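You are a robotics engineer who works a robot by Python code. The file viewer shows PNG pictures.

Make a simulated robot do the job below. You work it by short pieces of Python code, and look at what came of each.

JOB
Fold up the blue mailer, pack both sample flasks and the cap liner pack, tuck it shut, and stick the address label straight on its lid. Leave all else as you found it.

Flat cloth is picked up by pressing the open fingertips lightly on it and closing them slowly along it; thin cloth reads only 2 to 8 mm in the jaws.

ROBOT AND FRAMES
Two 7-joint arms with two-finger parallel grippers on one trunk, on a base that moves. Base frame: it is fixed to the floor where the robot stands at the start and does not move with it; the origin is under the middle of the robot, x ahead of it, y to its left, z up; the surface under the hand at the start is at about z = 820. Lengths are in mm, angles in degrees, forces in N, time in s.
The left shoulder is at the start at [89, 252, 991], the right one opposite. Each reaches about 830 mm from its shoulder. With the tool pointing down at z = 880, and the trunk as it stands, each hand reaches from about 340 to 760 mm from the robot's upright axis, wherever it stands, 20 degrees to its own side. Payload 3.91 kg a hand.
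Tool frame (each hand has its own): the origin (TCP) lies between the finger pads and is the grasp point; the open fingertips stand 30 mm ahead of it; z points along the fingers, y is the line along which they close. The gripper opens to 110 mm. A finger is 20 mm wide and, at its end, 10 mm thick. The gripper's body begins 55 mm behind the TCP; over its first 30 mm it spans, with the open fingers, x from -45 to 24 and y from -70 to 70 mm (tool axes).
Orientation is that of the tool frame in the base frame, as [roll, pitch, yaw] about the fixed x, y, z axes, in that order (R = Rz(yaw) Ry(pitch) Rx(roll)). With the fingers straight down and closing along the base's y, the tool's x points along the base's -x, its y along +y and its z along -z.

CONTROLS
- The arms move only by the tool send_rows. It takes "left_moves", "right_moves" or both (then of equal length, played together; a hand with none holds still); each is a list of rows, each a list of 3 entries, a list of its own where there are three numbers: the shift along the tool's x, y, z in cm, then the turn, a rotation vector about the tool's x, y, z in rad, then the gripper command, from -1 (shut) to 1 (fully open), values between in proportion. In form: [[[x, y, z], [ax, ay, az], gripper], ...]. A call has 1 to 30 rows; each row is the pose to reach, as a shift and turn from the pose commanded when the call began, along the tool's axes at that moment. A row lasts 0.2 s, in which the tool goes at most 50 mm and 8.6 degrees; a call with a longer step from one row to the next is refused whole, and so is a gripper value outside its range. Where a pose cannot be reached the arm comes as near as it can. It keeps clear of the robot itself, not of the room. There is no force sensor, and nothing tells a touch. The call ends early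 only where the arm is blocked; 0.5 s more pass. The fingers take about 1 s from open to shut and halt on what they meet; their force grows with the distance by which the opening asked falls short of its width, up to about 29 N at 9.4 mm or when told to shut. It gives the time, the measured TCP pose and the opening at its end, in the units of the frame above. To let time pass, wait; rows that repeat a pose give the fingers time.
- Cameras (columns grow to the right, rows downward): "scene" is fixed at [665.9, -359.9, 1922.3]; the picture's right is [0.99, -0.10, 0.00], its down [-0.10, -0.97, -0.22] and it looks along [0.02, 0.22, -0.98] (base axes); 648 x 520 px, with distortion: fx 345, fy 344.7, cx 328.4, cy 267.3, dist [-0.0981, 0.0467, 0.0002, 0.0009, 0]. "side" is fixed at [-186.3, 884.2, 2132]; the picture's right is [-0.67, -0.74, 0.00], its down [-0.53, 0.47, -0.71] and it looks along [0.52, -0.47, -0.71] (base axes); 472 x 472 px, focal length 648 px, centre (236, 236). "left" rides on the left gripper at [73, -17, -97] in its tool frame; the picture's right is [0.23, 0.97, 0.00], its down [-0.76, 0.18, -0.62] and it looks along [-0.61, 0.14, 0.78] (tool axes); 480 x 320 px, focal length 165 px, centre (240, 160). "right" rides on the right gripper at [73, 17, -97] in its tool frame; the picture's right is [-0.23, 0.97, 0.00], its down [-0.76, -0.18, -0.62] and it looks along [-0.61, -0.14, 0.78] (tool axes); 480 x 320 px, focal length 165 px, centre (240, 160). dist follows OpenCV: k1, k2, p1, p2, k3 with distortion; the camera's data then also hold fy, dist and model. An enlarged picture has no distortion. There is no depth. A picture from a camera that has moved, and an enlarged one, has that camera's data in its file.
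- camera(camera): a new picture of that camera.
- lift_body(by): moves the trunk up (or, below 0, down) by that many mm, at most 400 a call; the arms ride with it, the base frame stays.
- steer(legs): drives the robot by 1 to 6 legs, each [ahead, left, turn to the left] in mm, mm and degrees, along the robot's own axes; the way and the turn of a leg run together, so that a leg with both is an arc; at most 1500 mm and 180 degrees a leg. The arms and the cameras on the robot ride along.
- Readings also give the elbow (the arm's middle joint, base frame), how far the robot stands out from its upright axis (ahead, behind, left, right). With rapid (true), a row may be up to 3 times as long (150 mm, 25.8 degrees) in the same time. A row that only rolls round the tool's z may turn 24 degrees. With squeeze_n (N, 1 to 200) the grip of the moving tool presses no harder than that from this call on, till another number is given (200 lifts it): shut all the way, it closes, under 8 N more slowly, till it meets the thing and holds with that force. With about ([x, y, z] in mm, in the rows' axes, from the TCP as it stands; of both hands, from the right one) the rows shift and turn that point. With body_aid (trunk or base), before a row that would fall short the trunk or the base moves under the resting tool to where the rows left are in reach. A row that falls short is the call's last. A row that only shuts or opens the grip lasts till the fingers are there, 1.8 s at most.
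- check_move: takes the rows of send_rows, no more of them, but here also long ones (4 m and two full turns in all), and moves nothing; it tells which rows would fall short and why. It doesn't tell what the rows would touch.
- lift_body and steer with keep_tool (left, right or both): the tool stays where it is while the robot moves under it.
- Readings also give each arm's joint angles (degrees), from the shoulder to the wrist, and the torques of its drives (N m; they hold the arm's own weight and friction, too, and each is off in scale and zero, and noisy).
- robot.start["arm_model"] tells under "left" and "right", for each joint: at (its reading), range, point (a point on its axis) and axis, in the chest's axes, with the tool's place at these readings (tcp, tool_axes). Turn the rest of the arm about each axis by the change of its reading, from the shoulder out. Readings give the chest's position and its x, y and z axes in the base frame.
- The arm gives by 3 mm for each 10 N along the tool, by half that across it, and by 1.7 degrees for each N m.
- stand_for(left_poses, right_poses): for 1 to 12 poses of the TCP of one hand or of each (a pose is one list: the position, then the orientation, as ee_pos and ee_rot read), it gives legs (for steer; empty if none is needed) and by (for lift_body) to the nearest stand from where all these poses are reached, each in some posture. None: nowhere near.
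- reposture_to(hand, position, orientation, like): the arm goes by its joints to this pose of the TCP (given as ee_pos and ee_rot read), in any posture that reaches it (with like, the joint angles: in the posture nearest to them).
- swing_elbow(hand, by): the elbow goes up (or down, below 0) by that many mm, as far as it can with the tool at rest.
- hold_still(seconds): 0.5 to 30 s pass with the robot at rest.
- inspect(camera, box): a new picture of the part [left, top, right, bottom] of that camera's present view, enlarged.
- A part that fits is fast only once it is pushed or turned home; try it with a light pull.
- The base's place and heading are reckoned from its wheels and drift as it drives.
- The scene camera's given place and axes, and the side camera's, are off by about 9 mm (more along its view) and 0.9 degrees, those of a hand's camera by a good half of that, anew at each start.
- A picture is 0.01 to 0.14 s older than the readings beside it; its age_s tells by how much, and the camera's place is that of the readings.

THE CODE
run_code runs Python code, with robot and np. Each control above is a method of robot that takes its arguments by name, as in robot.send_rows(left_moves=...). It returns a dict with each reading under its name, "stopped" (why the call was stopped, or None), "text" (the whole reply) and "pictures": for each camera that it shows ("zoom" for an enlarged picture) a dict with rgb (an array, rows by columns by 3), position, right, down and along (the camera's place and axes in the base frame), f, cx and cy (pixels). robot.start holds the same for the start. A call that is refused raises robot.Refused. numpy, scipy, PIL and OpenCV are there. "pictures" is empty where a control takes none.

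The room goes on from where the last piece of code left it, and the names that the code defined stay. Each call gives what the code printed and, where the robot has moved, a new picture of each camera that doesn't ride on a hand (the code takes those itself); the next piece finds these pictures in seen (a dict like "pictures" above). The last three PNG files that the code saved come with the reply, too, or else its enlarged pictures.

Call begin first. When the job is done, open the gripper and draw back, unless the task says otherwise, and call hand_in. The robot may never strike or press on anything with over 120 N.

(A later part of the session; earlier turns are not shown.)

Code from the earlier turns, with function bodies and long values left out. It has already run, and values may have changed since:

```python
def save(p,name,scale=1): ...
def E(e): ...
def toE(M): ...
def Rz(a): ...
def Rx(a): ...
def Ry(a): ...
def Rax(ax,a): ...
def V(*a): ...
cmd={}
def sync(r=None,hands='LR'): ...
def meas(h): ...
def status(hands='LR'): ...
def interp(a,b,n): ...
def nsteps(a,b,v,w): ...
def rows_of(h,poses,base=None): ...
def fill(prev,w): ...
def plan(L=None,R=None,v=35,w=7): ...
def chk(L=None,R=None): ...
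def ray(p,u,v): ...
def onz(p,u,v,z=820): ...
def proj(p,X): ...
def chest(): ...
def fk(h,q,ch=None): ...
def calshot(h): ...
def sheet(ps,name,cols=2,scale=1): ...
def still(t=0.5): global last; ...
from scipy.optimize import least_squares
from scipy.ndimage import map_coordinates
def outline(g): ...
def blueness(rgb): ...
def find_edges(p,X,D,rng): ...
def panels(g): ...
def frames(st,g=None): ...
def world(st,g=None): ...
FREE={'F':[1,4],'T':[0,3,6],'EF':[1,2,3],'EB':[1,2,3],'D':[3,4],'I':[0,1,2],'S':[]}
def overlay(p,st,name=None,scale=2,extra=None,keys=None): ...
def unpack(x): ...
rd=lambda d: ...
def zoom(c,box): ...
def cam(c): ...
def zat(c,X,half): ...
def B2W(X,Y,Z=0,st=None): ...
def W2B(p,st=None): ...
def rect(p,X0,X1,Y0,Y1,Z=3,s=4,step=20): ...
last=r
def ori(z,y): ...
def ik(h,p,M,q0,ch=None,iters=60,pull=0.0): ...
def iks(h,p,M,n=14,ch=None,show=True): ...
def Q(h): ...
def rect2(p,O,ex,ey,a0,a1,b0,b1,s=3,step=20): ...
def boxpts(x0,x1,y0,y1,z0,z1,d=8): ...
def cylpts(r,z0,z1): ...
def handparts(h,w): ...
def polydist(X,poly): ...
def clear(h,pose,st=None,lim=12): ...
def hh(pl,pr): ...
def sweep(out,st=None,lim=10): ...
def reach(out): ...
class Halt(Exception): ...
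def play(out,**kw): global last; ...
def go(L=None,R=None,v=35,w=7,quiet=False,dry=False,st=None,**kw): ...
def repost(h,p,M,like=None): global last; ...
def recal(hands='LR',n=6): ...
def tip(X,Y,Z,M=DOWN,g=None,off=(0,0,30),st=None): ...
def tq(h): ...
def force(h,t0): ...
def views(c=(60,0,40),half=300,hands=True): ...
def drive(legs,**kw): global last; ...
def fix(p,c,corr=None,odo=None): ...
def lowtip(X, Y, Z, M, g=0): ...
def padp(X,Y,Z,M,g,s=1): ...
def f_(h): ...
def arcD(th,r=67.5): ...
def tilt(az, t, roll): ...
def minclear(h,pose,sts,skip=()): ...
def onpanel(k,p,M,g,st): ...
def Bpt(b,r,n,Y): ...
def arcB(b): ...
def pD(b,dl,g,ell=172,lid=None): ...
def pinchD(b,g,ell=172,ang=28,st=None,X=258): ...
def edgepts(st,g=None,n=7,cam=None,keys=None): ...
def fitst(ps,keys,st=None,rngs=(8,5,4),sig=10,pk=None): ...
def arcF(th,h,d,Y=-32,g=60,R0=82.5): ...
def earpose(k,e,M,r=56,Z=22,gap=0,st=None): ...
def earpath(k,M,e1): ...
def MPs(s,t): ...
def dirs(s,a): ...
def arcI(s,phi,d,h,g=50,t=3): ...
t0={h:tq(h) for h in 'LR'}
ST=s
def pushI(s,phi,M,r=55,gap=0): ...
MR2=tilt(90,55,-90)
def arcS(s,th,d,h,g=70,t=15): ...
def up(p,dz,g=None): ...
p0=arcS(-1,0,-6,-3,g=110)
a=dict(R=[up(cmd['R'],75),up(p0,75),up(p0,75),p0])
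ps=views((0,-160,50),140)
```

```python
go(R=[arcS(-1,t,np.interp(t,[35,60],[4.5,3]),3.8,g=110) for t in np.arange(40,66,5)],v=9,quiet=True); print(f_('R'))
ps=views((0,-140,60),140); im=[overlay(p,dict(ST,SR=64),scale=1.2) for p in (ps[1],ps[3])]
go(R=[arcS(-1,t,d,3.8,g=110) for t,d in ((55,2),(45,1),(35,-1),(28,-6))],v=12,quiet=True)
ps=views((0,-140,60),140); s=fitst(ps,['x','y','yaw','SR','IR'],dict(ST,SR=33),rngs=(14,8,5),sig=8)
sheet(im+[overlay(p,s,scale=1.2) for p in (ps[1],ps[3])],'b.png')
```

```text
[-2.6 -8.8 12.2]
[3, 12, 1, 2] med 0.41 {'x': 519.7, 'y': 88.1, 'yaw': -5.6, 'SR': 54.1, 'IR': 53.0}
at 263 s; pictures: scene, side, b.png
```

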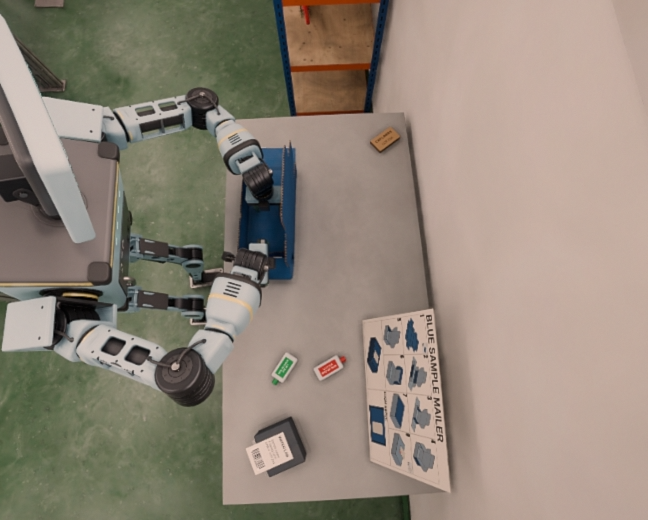

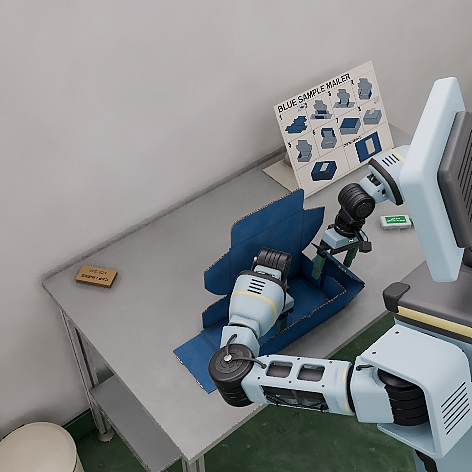

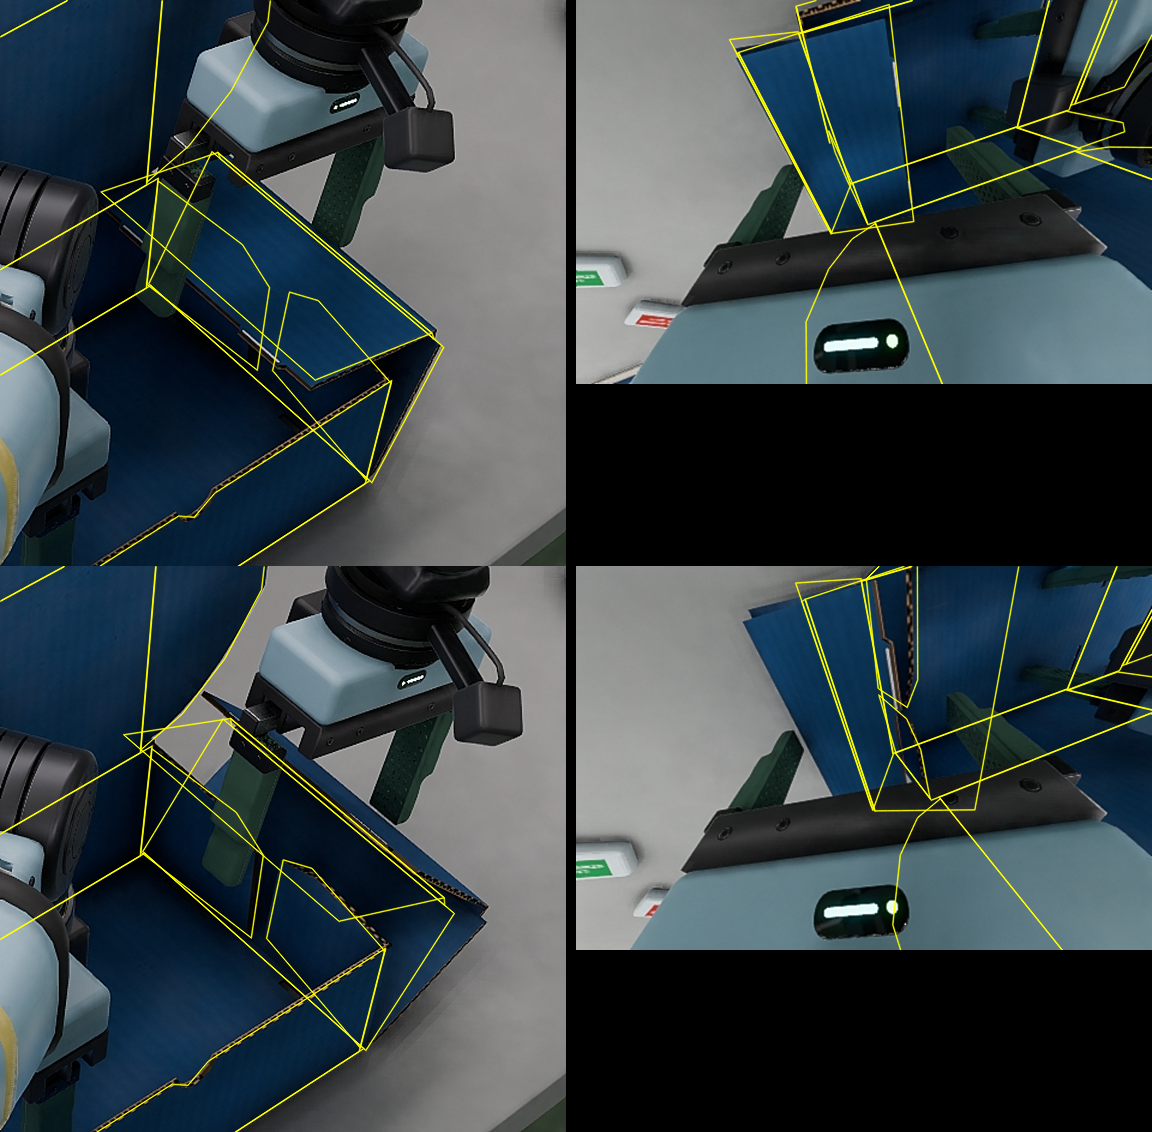

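```python
def find_lines(p,X,D,rng):
    uv=proj(p,X); t=proj(p,X+D)-uv; t/=np.linalg.norm(t,axis=1)[:,None]; n=np.c_[-t[:,1],t[:,0]]
    f=p['rgb'].astype(float); H,W=f.shape[:2]; s=np.arange(-rng-3,rng+3.01,.5); res=[]
    for i in range(len(X)):
        if (X[i]-p['position'])@p['along']<20: continue
        q=uv[i]+s[:,None]*n[i]; qq=q[None]+np.arange(-4,5)[:,None,None]*t[i]
        if qq.min()<1 or qq[...,0].max()>W-2 or qq[...,1].max()>H-2: continue
        c=np.stack([map_coordinates(f[...,k],[qq[...,1],qq[...,0]],order=1).mean(0) for k in range(3)],1)+4
        bn=(c[:,2]-c[:,0])/(c[:,2]+c[:,0]); e=min(bn[:3].mean(),bn[-3:].mean()); k=np.argmin(bn)
        if e<0.25 or bn[k]>e-0.22 or c[k,1]>c[k,0]*1.35+6: continue
        w=np.clip((bn[k]+e)/2-bn,0,None); idx=np.where(w>0)[0]
        if idx[-1]-idx[0]+1!=len(idx) or len(idx)>20: continue
        res.append((i,(q*w[:,None]).sum(0)/w.sum(),n[i]))
    return res
FREE.update({'S':[0,2],'EF':[1,2,3],'EB':[1,2,3]})
def fitst(ps,keys,st=None,rngs=(8,5,4),sig=10,pk=None):
    st=dict(st or ST); x=np.array([st.get(k,0.) for k in keys],float); x0=x.copy()
    mk=lambda x:dict(st,**dict(zip(keys,map(float,x))))
    for rng in rngs:
        s_=mk(x); XM=edgepts(s_,keys=pk)
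        obs=[(p,p['position'],find_edges(p,*edgepts(s_,cam=p['position'],keys=pk),rng)) for p in ps]+[(p,None,find_lines(p,*XM,rng)) for p in ps]
        def res(x):
            s_=mk(x); XM=edgepts(s_,keys=pk)[0]
            o=[((proj(p,(XM if c is None else edgepts(s_,cam=c,keys=pk)[0])[[a[0] for a in ob]])-np.array([a[1] for a in ob]))*np.array([a[2] for a in ob])).sum(1) for p,c,ob in obs if ob]
            return np.r_[np.concatenate(o),(x-x0)/sig]
        s=least_squares(res,x,loss='soft_l1',f_scale=.7,max_nfev=10); x=s.x
    print([len(o[2]) for o in obs],'med %.2f'%np.median(abs(s.fun)),dict(zip(keys,x.round(1).tolist()))); return mk(x)
ps2=ps+views((0,0,60),260,hands=False)
s=fitst(ps2,['x','y','yaw','SR','IR','F','B','LID','EFR','EBR'],dict(ST,SR=29,y=88),rngs=(8,5,4),sig=5)
sheet([overlay(p,s,scale=1.2) for p in (ps2[1],ps2[3],ps2[4],ps2[0])],'b.png')
```

```text
[10, 16, 0, 7, 25, 81, 30, 39, 0, 16, 43, 42] med 0.38 {'x': 520.4, 'y': 84.5, 'yaw': -5.5, 'SR': 27.8, 'IR': 55.8, 'F': 85.6, 'B': 89.8, 'LID': 0.9, 'EFR': 89.0, 'EBR': 88.6}
at 263 s; pictures: b.png
```

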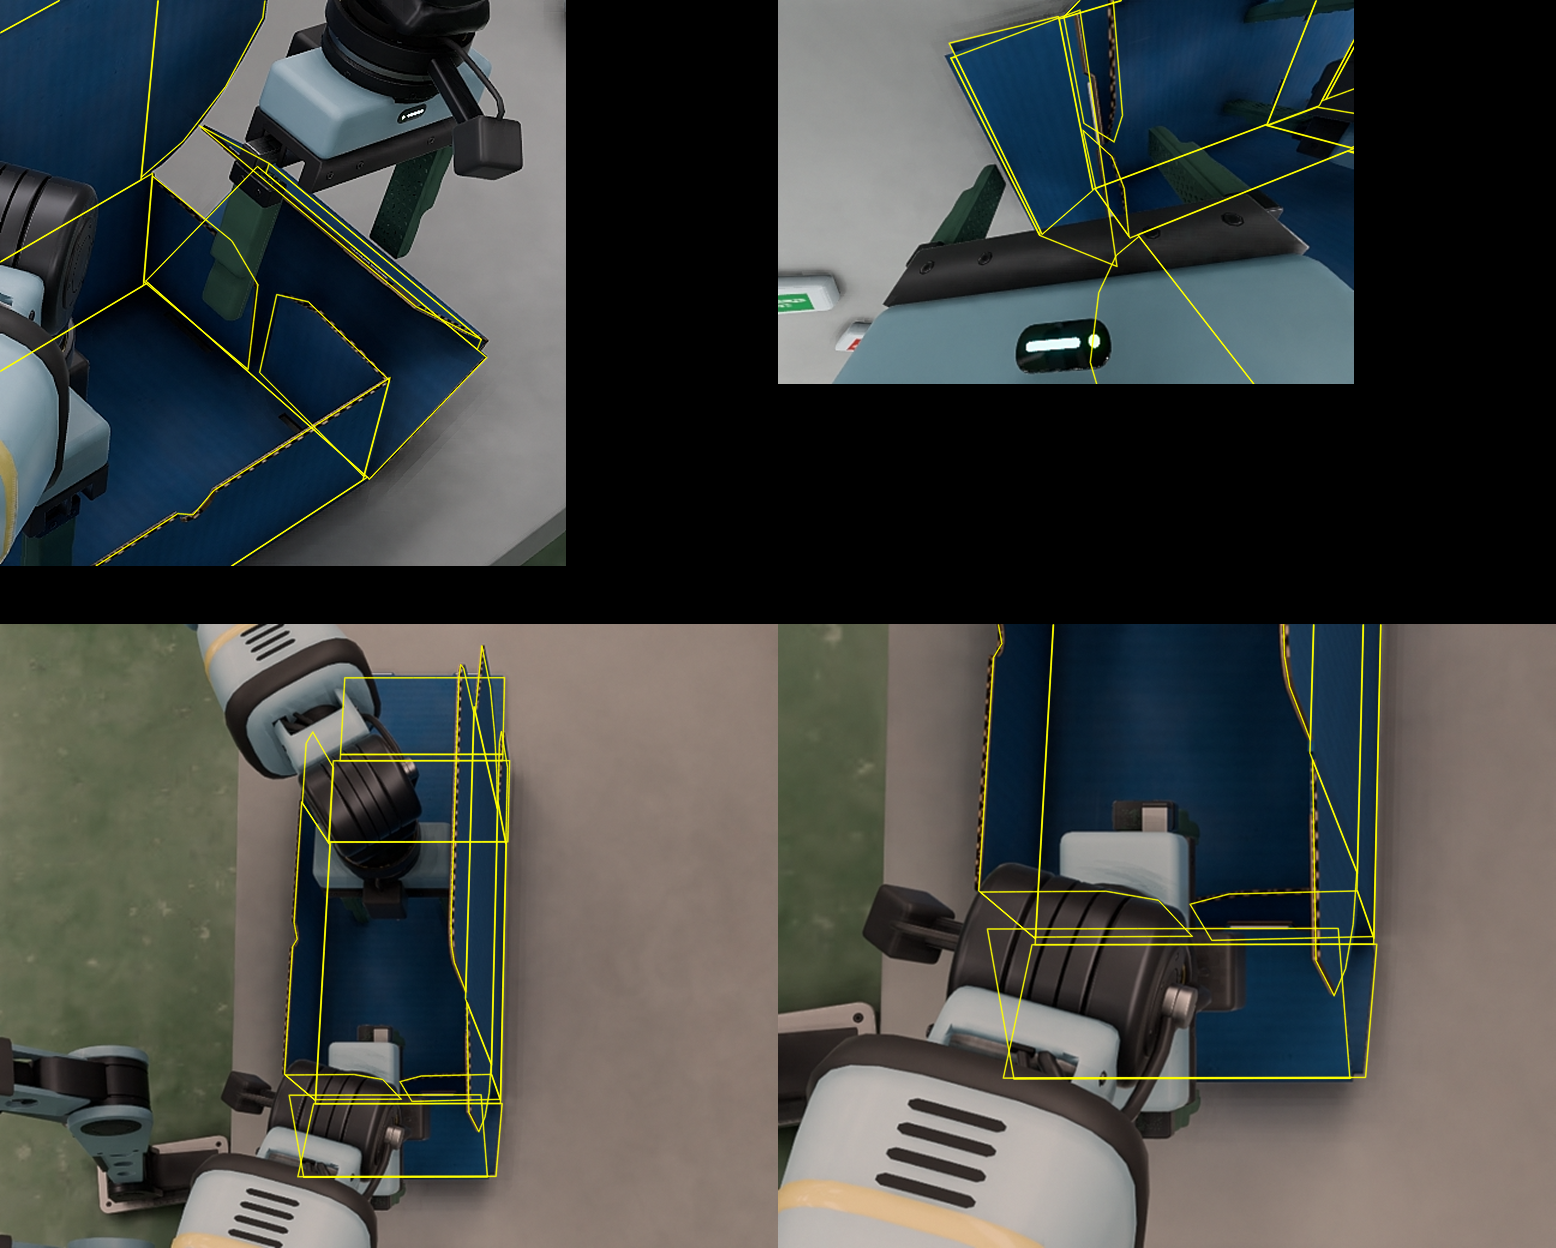

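```python
ST=s
go(R=[arcS(-1,27,-7,19,g=110)],v=8,quiet=True); t0['R']=tq('R')
go(R=arcS(-1,29,1.5,19,g=110),v=3,quiet=True); print(f_('R'))
go(R=[arcS(-1,t,np.interp(t,[35,60,75],[2,1.5,0]),19,g=110) for t in np.arange(34,80,5)],v=9,quiet=True); print(f_('R'))
go(R=[arcS(-1,84,0,19,g=100),arcS(-1,88,0,19,g=86),arcS(-1,92,0,19,g=72)],v=9,quiet=True); print(f_('R'),last['right_grip_width'])
ps=views((0,-100,60),130); sheet([overlay(p,dict(ST,SR=90),scale=1.2) for p in ps],'b.png'); save(ps[1],'a.png',2)
```

```text
[ 0.8  0.1 -1.5]
[-0.5 -0.2 -2.7]
[-1.5 -1.7  0.3] 72.5
at 268 s; pictures: scene, side, b.png, a.png
```

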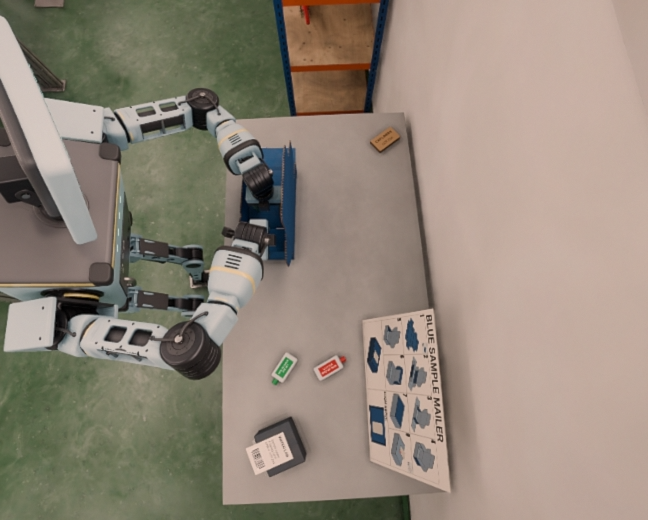

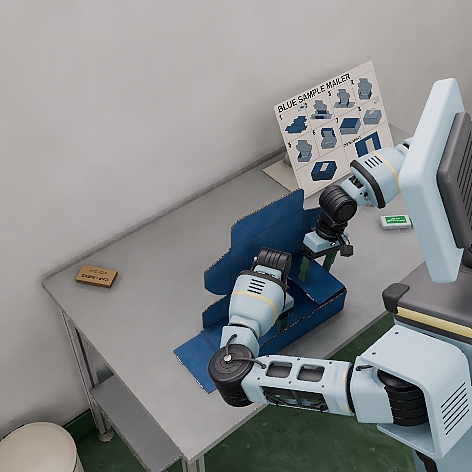

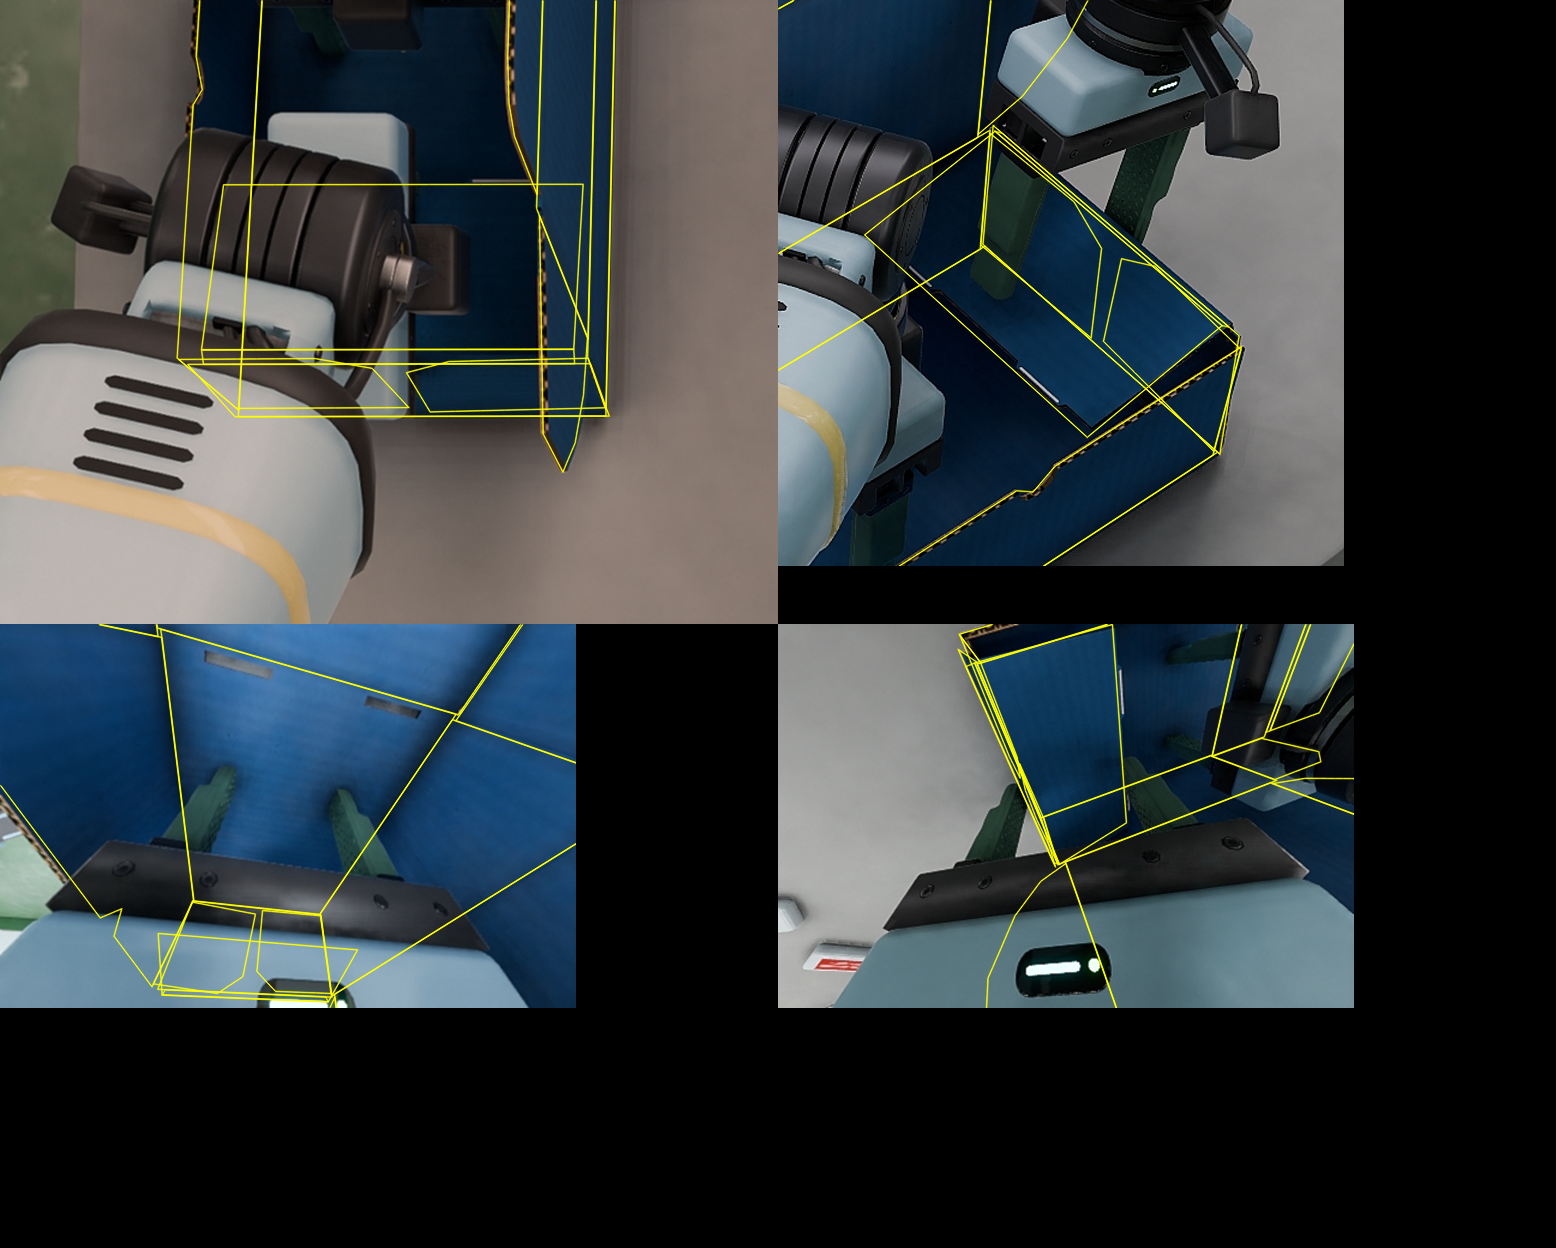

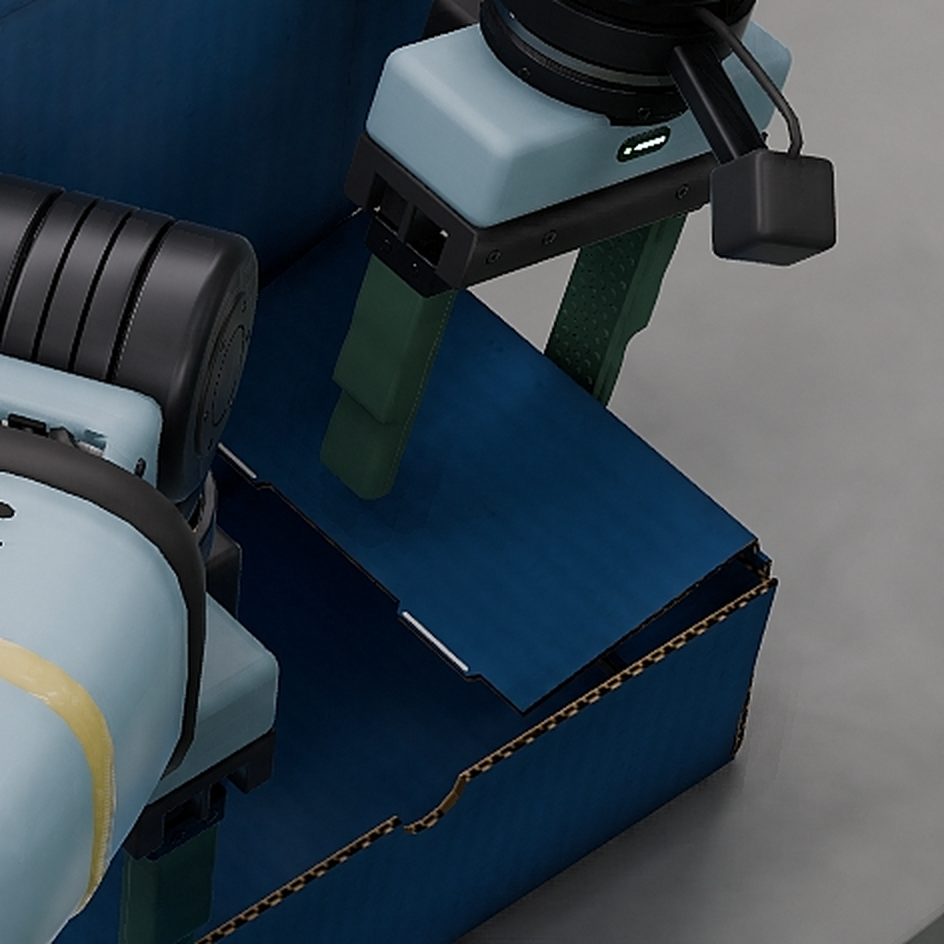

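```python
def rollI(s,psi,r=58,pre=1.5,dg=0):
    t=np.interp(psi,[10,40],[9,0]); c,sn=np.cos(np.radians(psi)),np.sin(np.radians(psi))
    Yh=np.interp(psi,[10,90],[120.4,118.9]); Zh=np.interp(psi,[10,90],[88.9,85.5])
    AY=Yh-r*c-1.35*sn; AZ=Zh-r*sn+1.35*c; Yo=126.85-pre
    g=(Yo-AY)/np.cos(np.radians(t)); return padp(0,s*Yo,AZ-g*np.sin(np.radians(t)),MPs(s,t),g+dg,s)
im=[]
for psi in (12,24,34,43,51,58,65):
    go(R=rollI(-1,psi),v=6,quiet=True); print(psi,round(cmd['R'][2],1),last['right_grip_width'],f_('R'),meas('R')[0]-cmd['R'][0])
    if psi in(43,65): im+=[zat('side',B2W(0,-100,50),110),cam('right')]
sheet(im,'a.png',scale=1.4)
```

```text
12 62.7 62.9 [-1.2 -2.   0.8] [ 1.8 -1.5  2.3]
24 59.0 59.2 [-0.3  1.5 -2.4] [ 0.5 -1.7  0.7]
34 54.3 54.3 [ 0.2  0.3 -0.6] [ 1.1 -2.   1.2]
43 48.9 48.0 [-0.  -2.  -0.3] [ 1.9 -2.1 -0. ]
51 43.3 43.6 [-0.2 -1.   0.3] [ 1.6 -1.   0.8]
58 37.7 38.7 [ 0.6 -1.1  0.4] [-1.  -1.7  1.7]
65 31.7 32.6 [-0.4 -1.5  1.9] [ 0.5 -1.2  1.4]
at 273 s; pictures: scene, side, a.png
```

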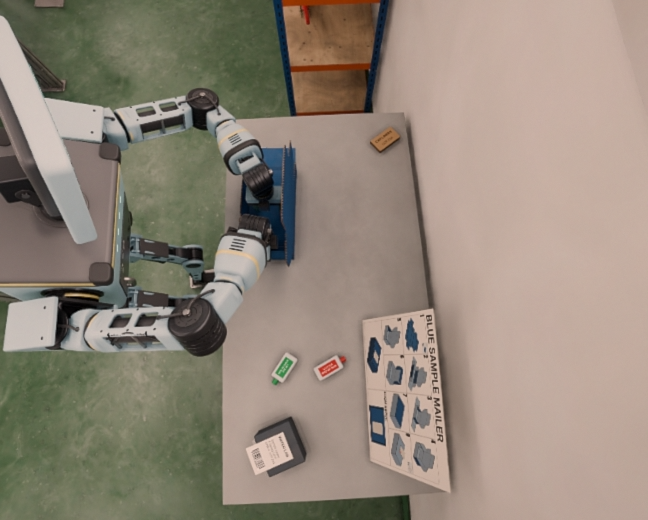

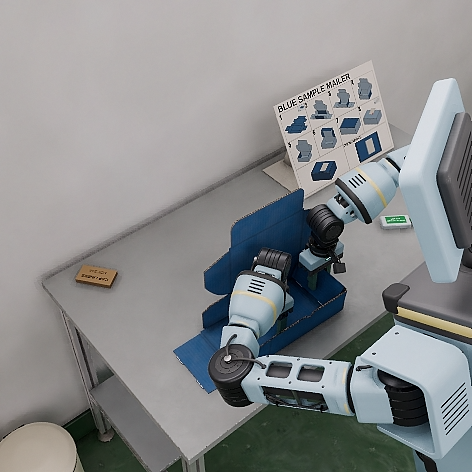

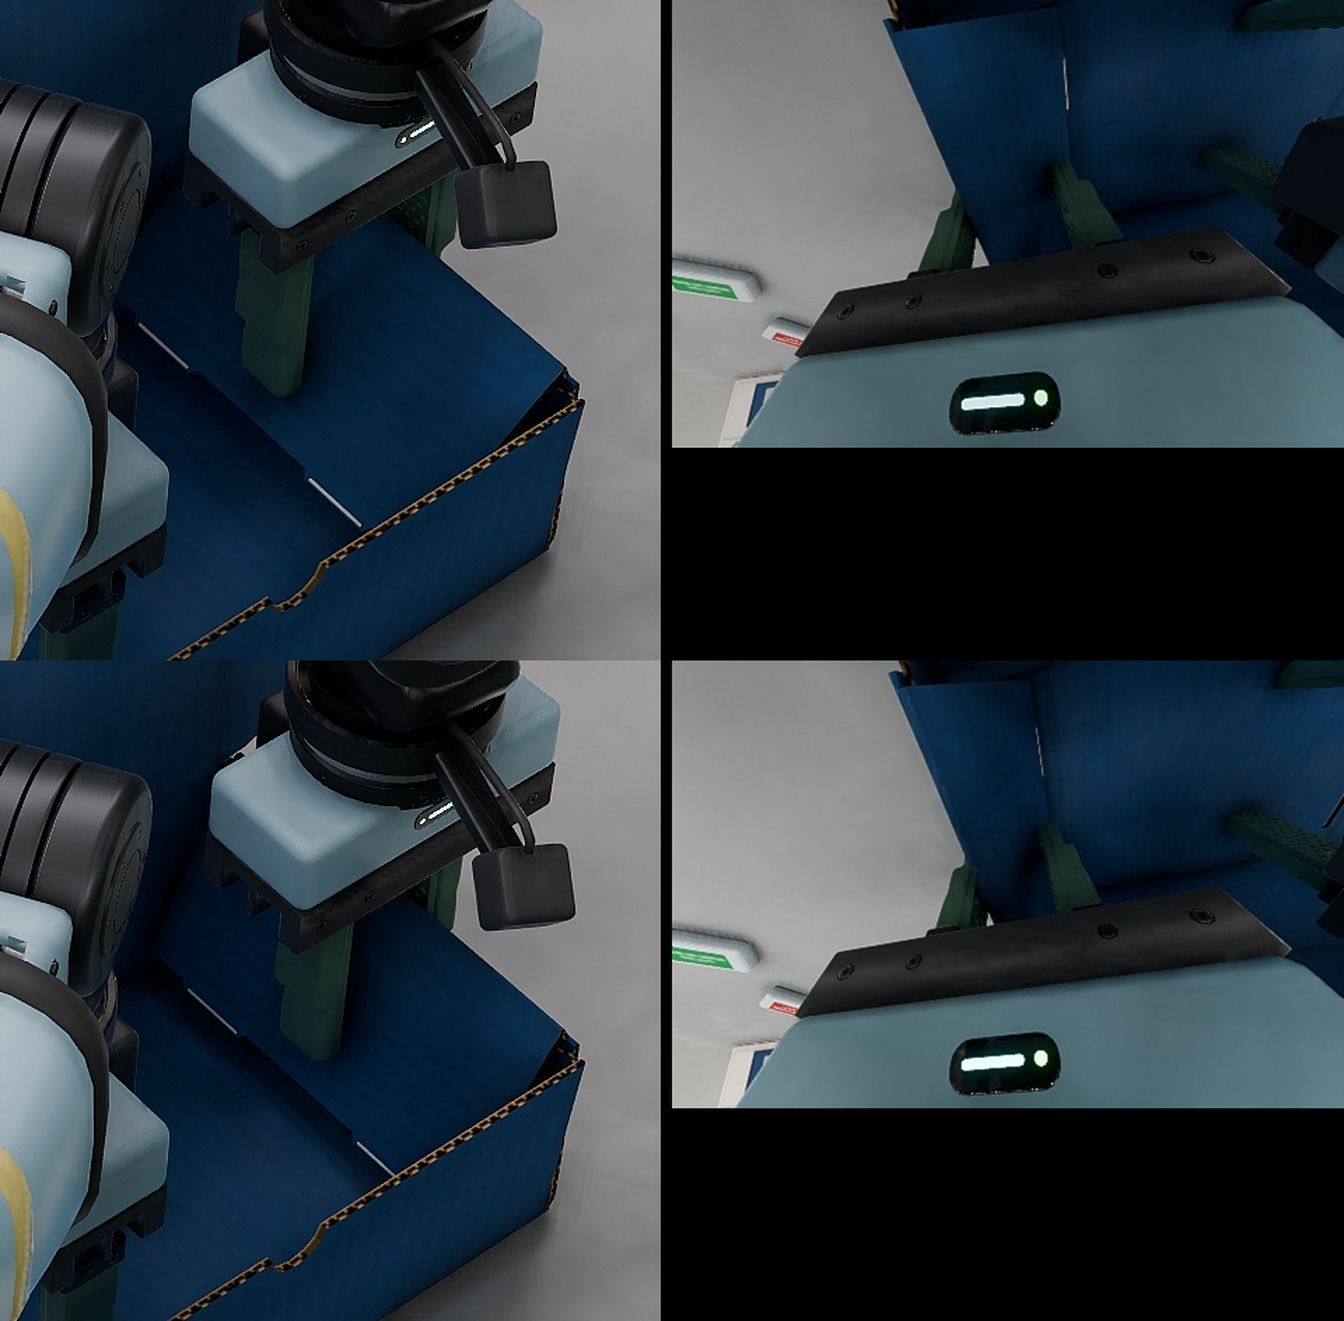

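```python
for psi,dg in ((71,0),(77,0),(82,0),(87,-1),(90,-3)):
    go(R=rollI(-1,psi,r=60,dg=dg),v=6,quiet=True,squeeze_n=25); print(psi,round(cmd['R'][2],1),last['right_grip_width'],f_('R'),meas('R')[0]-cmd['R'][0])
go(R=[(None,None,0)]*2,quiet=True); print(last['right_grip_width'],f_('R'))
save(zat('side',B2W(0,-110,40),100),'a.png',2); save(zoom('right',[160,0,320,140]),'b.png',1.5)
```

```text
71 26.9 28.0 [ 0.2 -2.   1.7] [-0.2 -0.4  1.9]
77 21.0 23.0 [-1.6 -2.6  6.8] [ 1.1 -1.4  3.2]
82 16.0 18.1 [-0.7  0.1  4.4] [0.4 0.5 1. ]
87 9.9 13.0 [-0.3  1.8  3.1] [0.7 0.5 0.9]
90 4.8 8.7 [0.7 3.9 0.2] [0.8 0.6 1.5]
8.7 [0.2 3.  0.8]
at 277 s; pictures: scene, side, a.png, b.png
```

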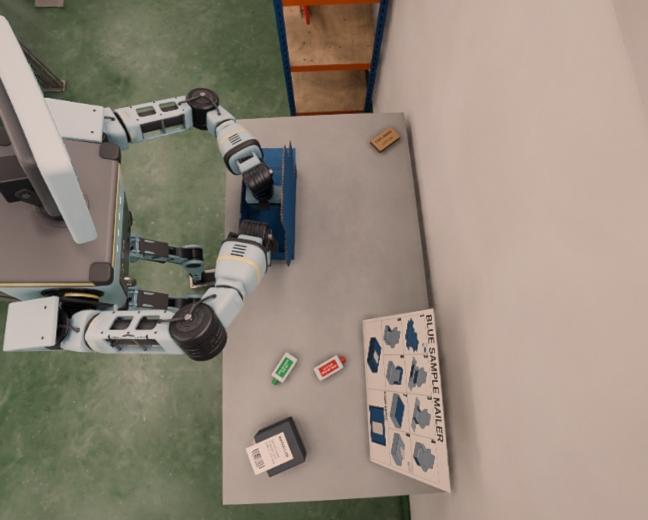

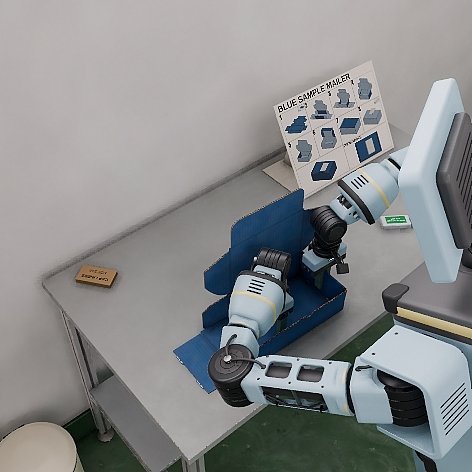

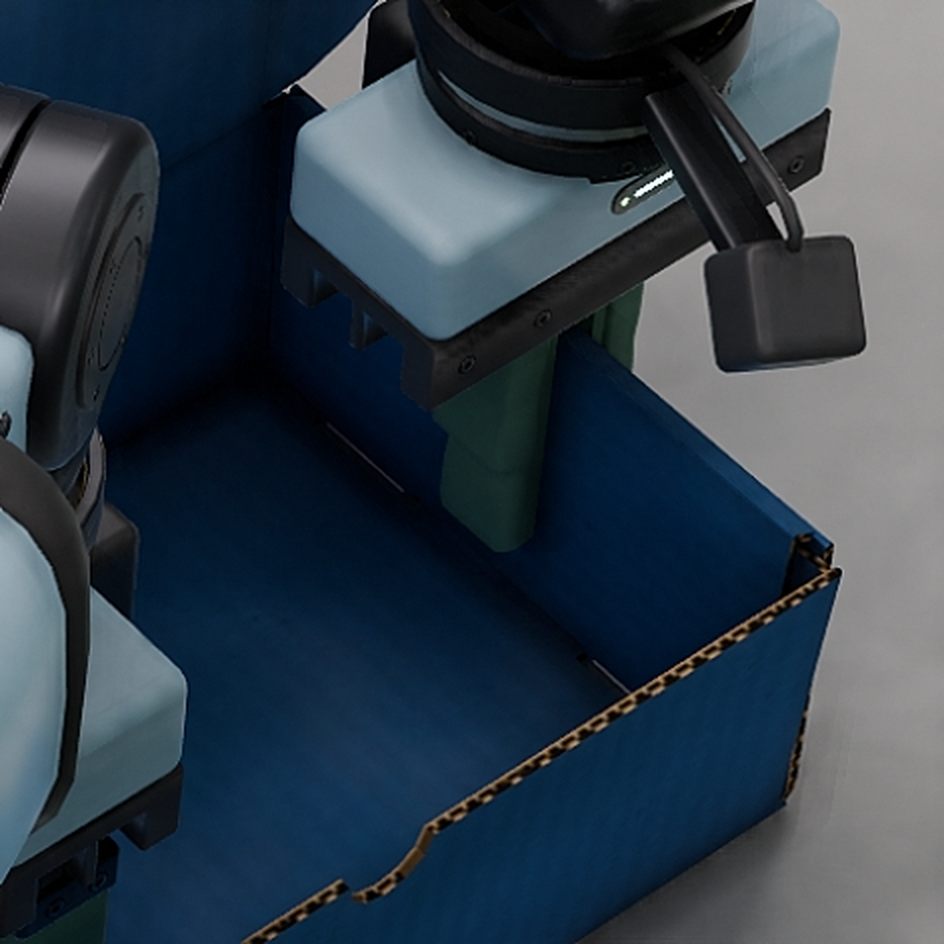

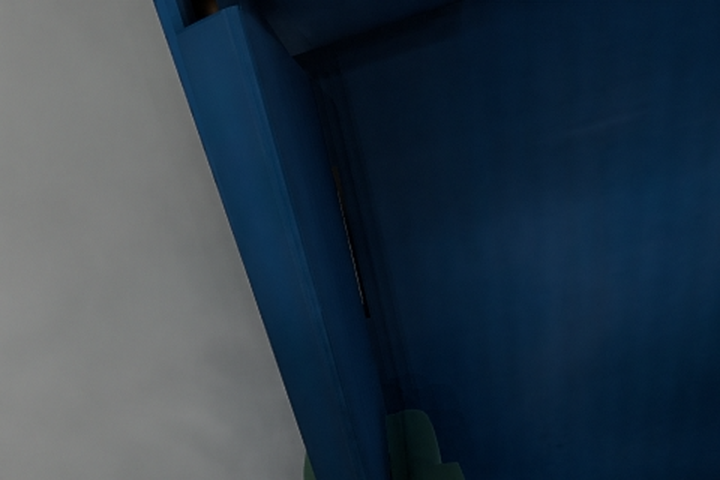

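```python
go(R=[(None,None,16)]*2,quiet=True); go(R=[(None,None,40)]*2,quiet=True); still(2)
im=[zat('side',B2W(0,-110,40),100),zoom('right',[160,0,320,140])]
go(R=up(cmd['R'],100),v=20)
im+=[zat('side',B2W(0,-110,40),100),cam('right')]; sheet(im,'a.png',scale=1.5)
```

```text
R pos [508.9 -40.2 975.8] rot [180.   -0.2 174.7] w 39.8 err [ 0.3 -2.3  0.3] 0.3deg q [ 138.   13. -118.   94.  113.  -68.   76.] el [ 387. -303. 1271.]
t 281.9 stopped None
at 282 s; pictures: scene, side, a.png
```

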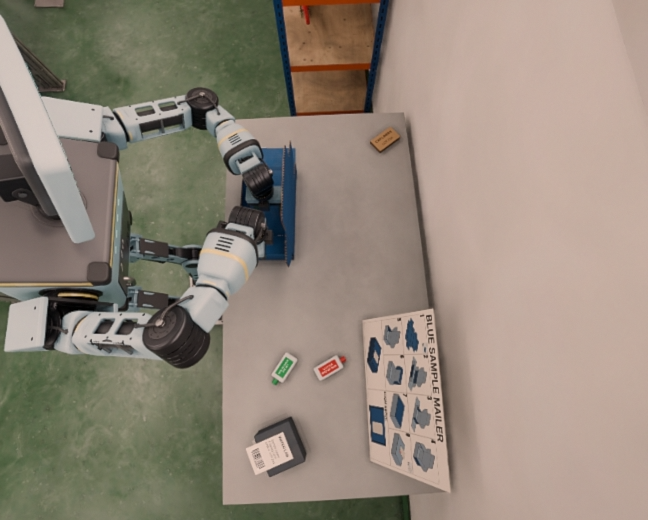

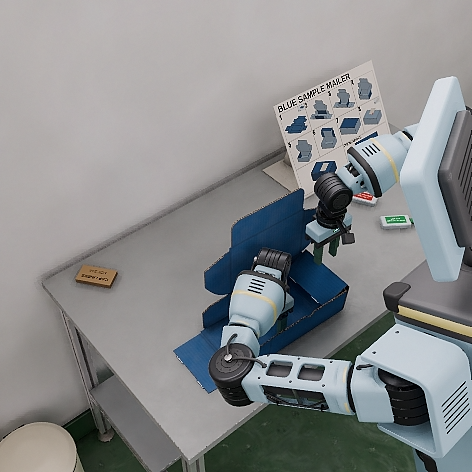

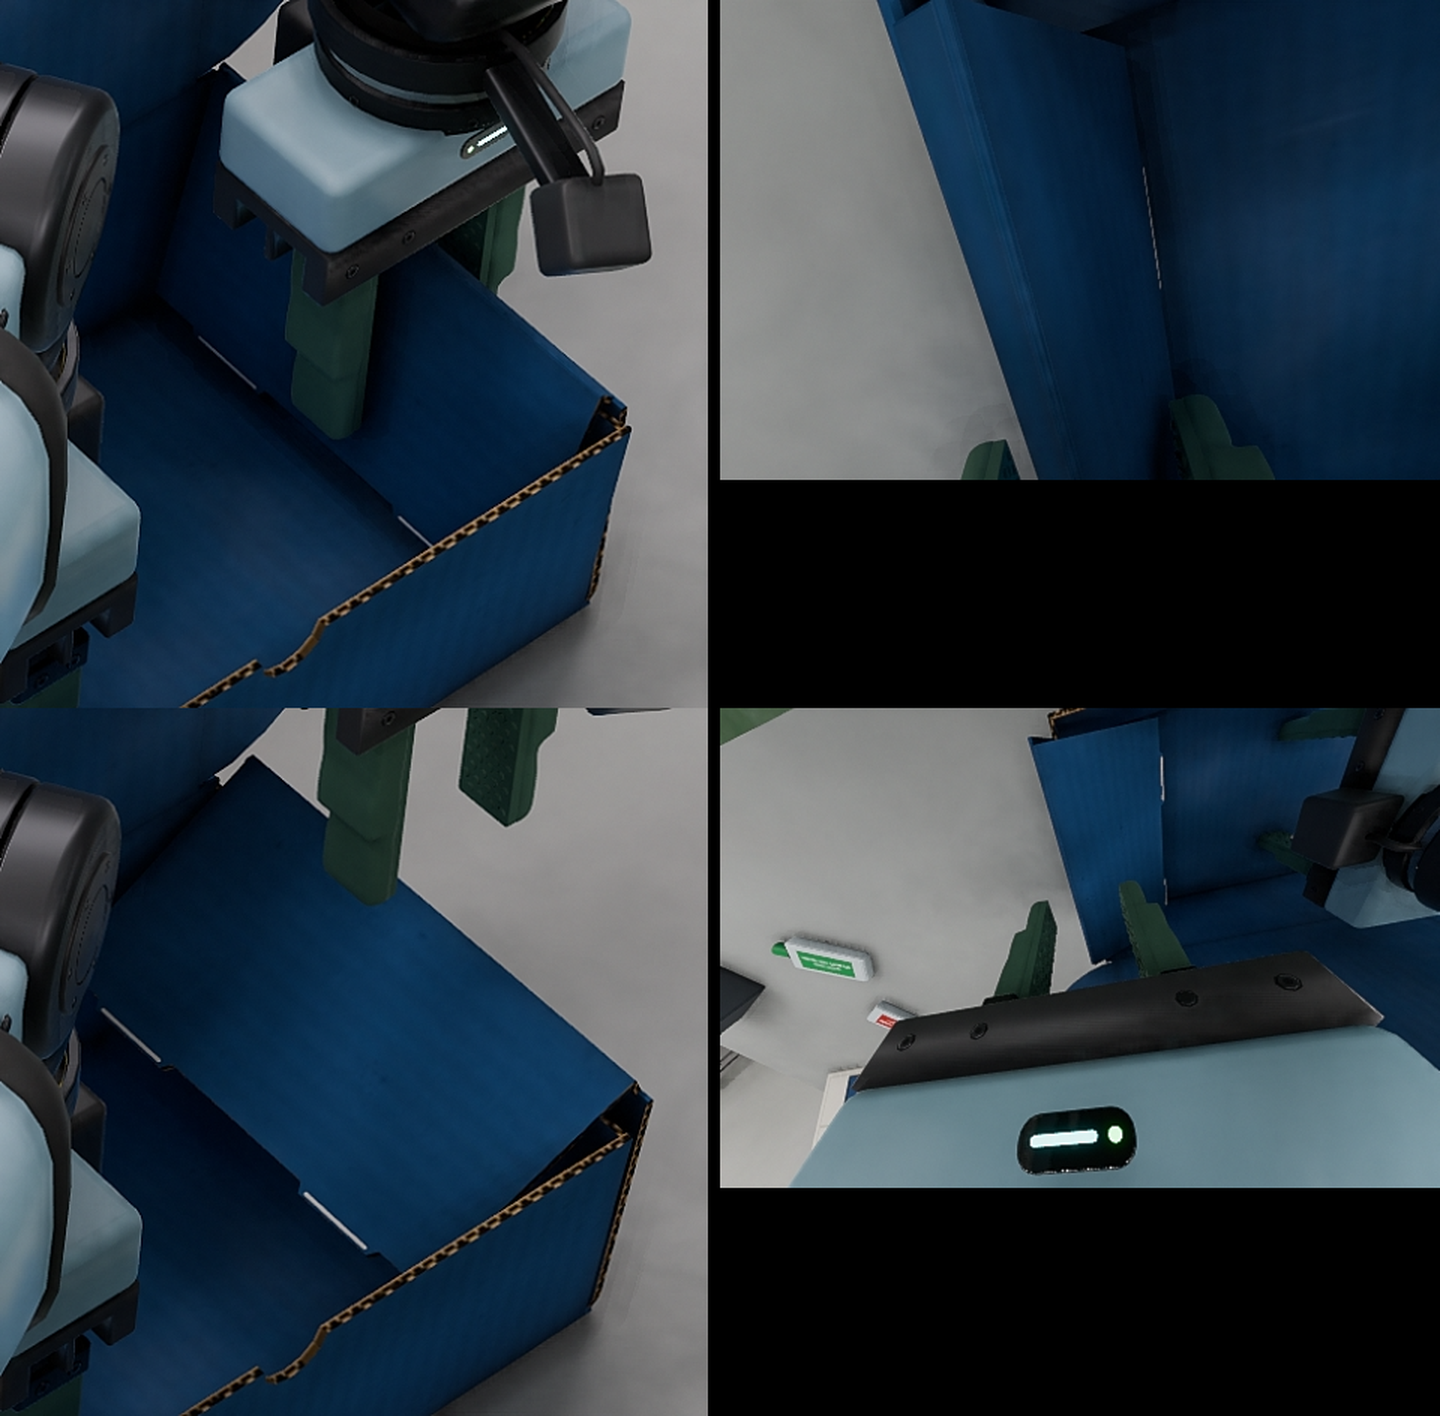

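```python
ps=views((0,-100,50),130)
s=fitst(ps,['x','y','yaw','SR','PR','IR','F'],dict(ST,SR=78,PR=62,IR=70),rngs=(14,8,5),sig=8)
sheet([overlay(p,s,scale=1.3) for p in (ps[1],ps[3])],'b.png'); 
save(zat('side',B2W(-80,-135,84),22),'a.png',1.6)
```

```text
[0, 13, 0, 35, 4, 11, 0, 1] med 0.67 {'x': 522.0, 'y': 69.2, 'yaw': -5.7, 'SR': 96.1, 'PR': 52.9, 'IR': 64.5, 'F': 83.4}
at 282 s; pictures: b.png, a.png
```

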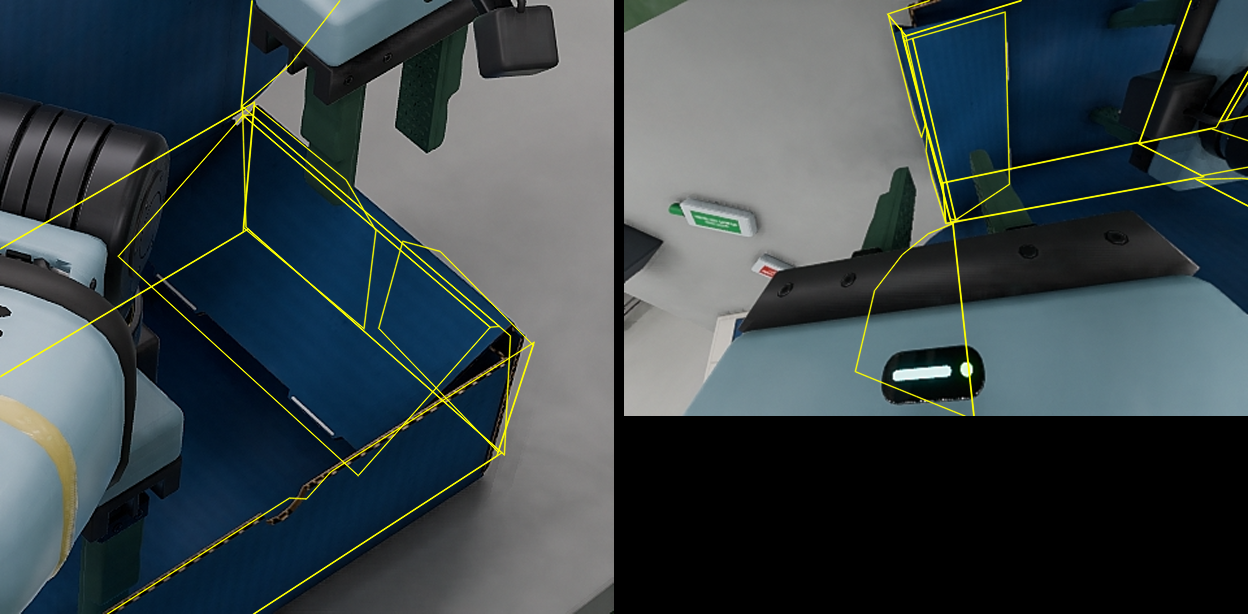

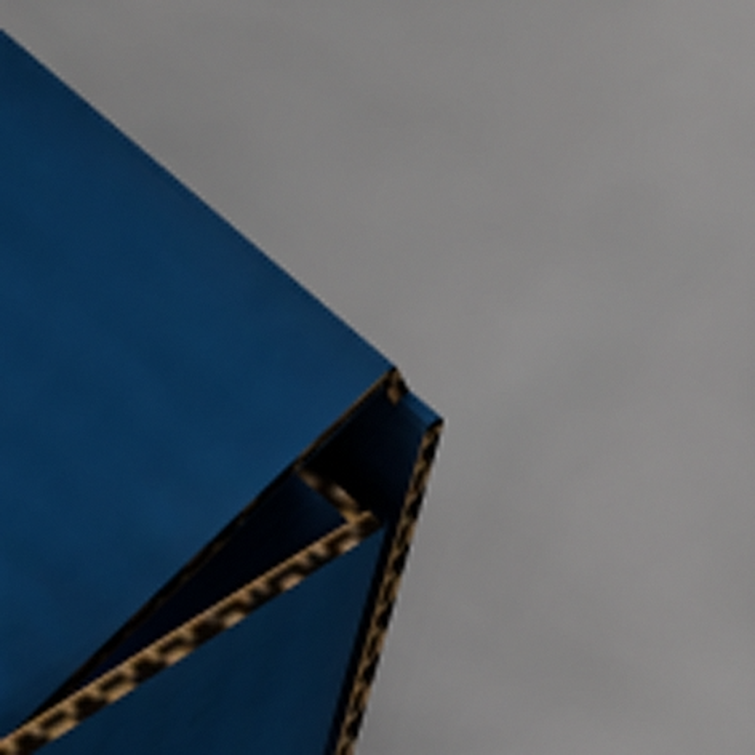

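```python
pz=zat('side',B2W(-80,-135,84),22)
s=fitst(ps+[pz],['SR','IR'],dict(ST,SR=83,PR=50,IR=74),rngs=(10,8,5),sig=8)
tot=s['PR']+s['IR']
sheet([overlay(pz,dict(s,PR=a,IR=tot-a),scale=1.2,keys=['SR','PR','IR','F','EFR']) for a in (25,45,65)]+[overlay(ps[1],s,scale=1.2)],'a.png')
```

```text
[11, 7, 1, 2, 0, 17, 13, 0, 2, 0] med 0.53 {'SR': 83.4, 'IR': 71.7}
at 282 s; pictures: a.png
```

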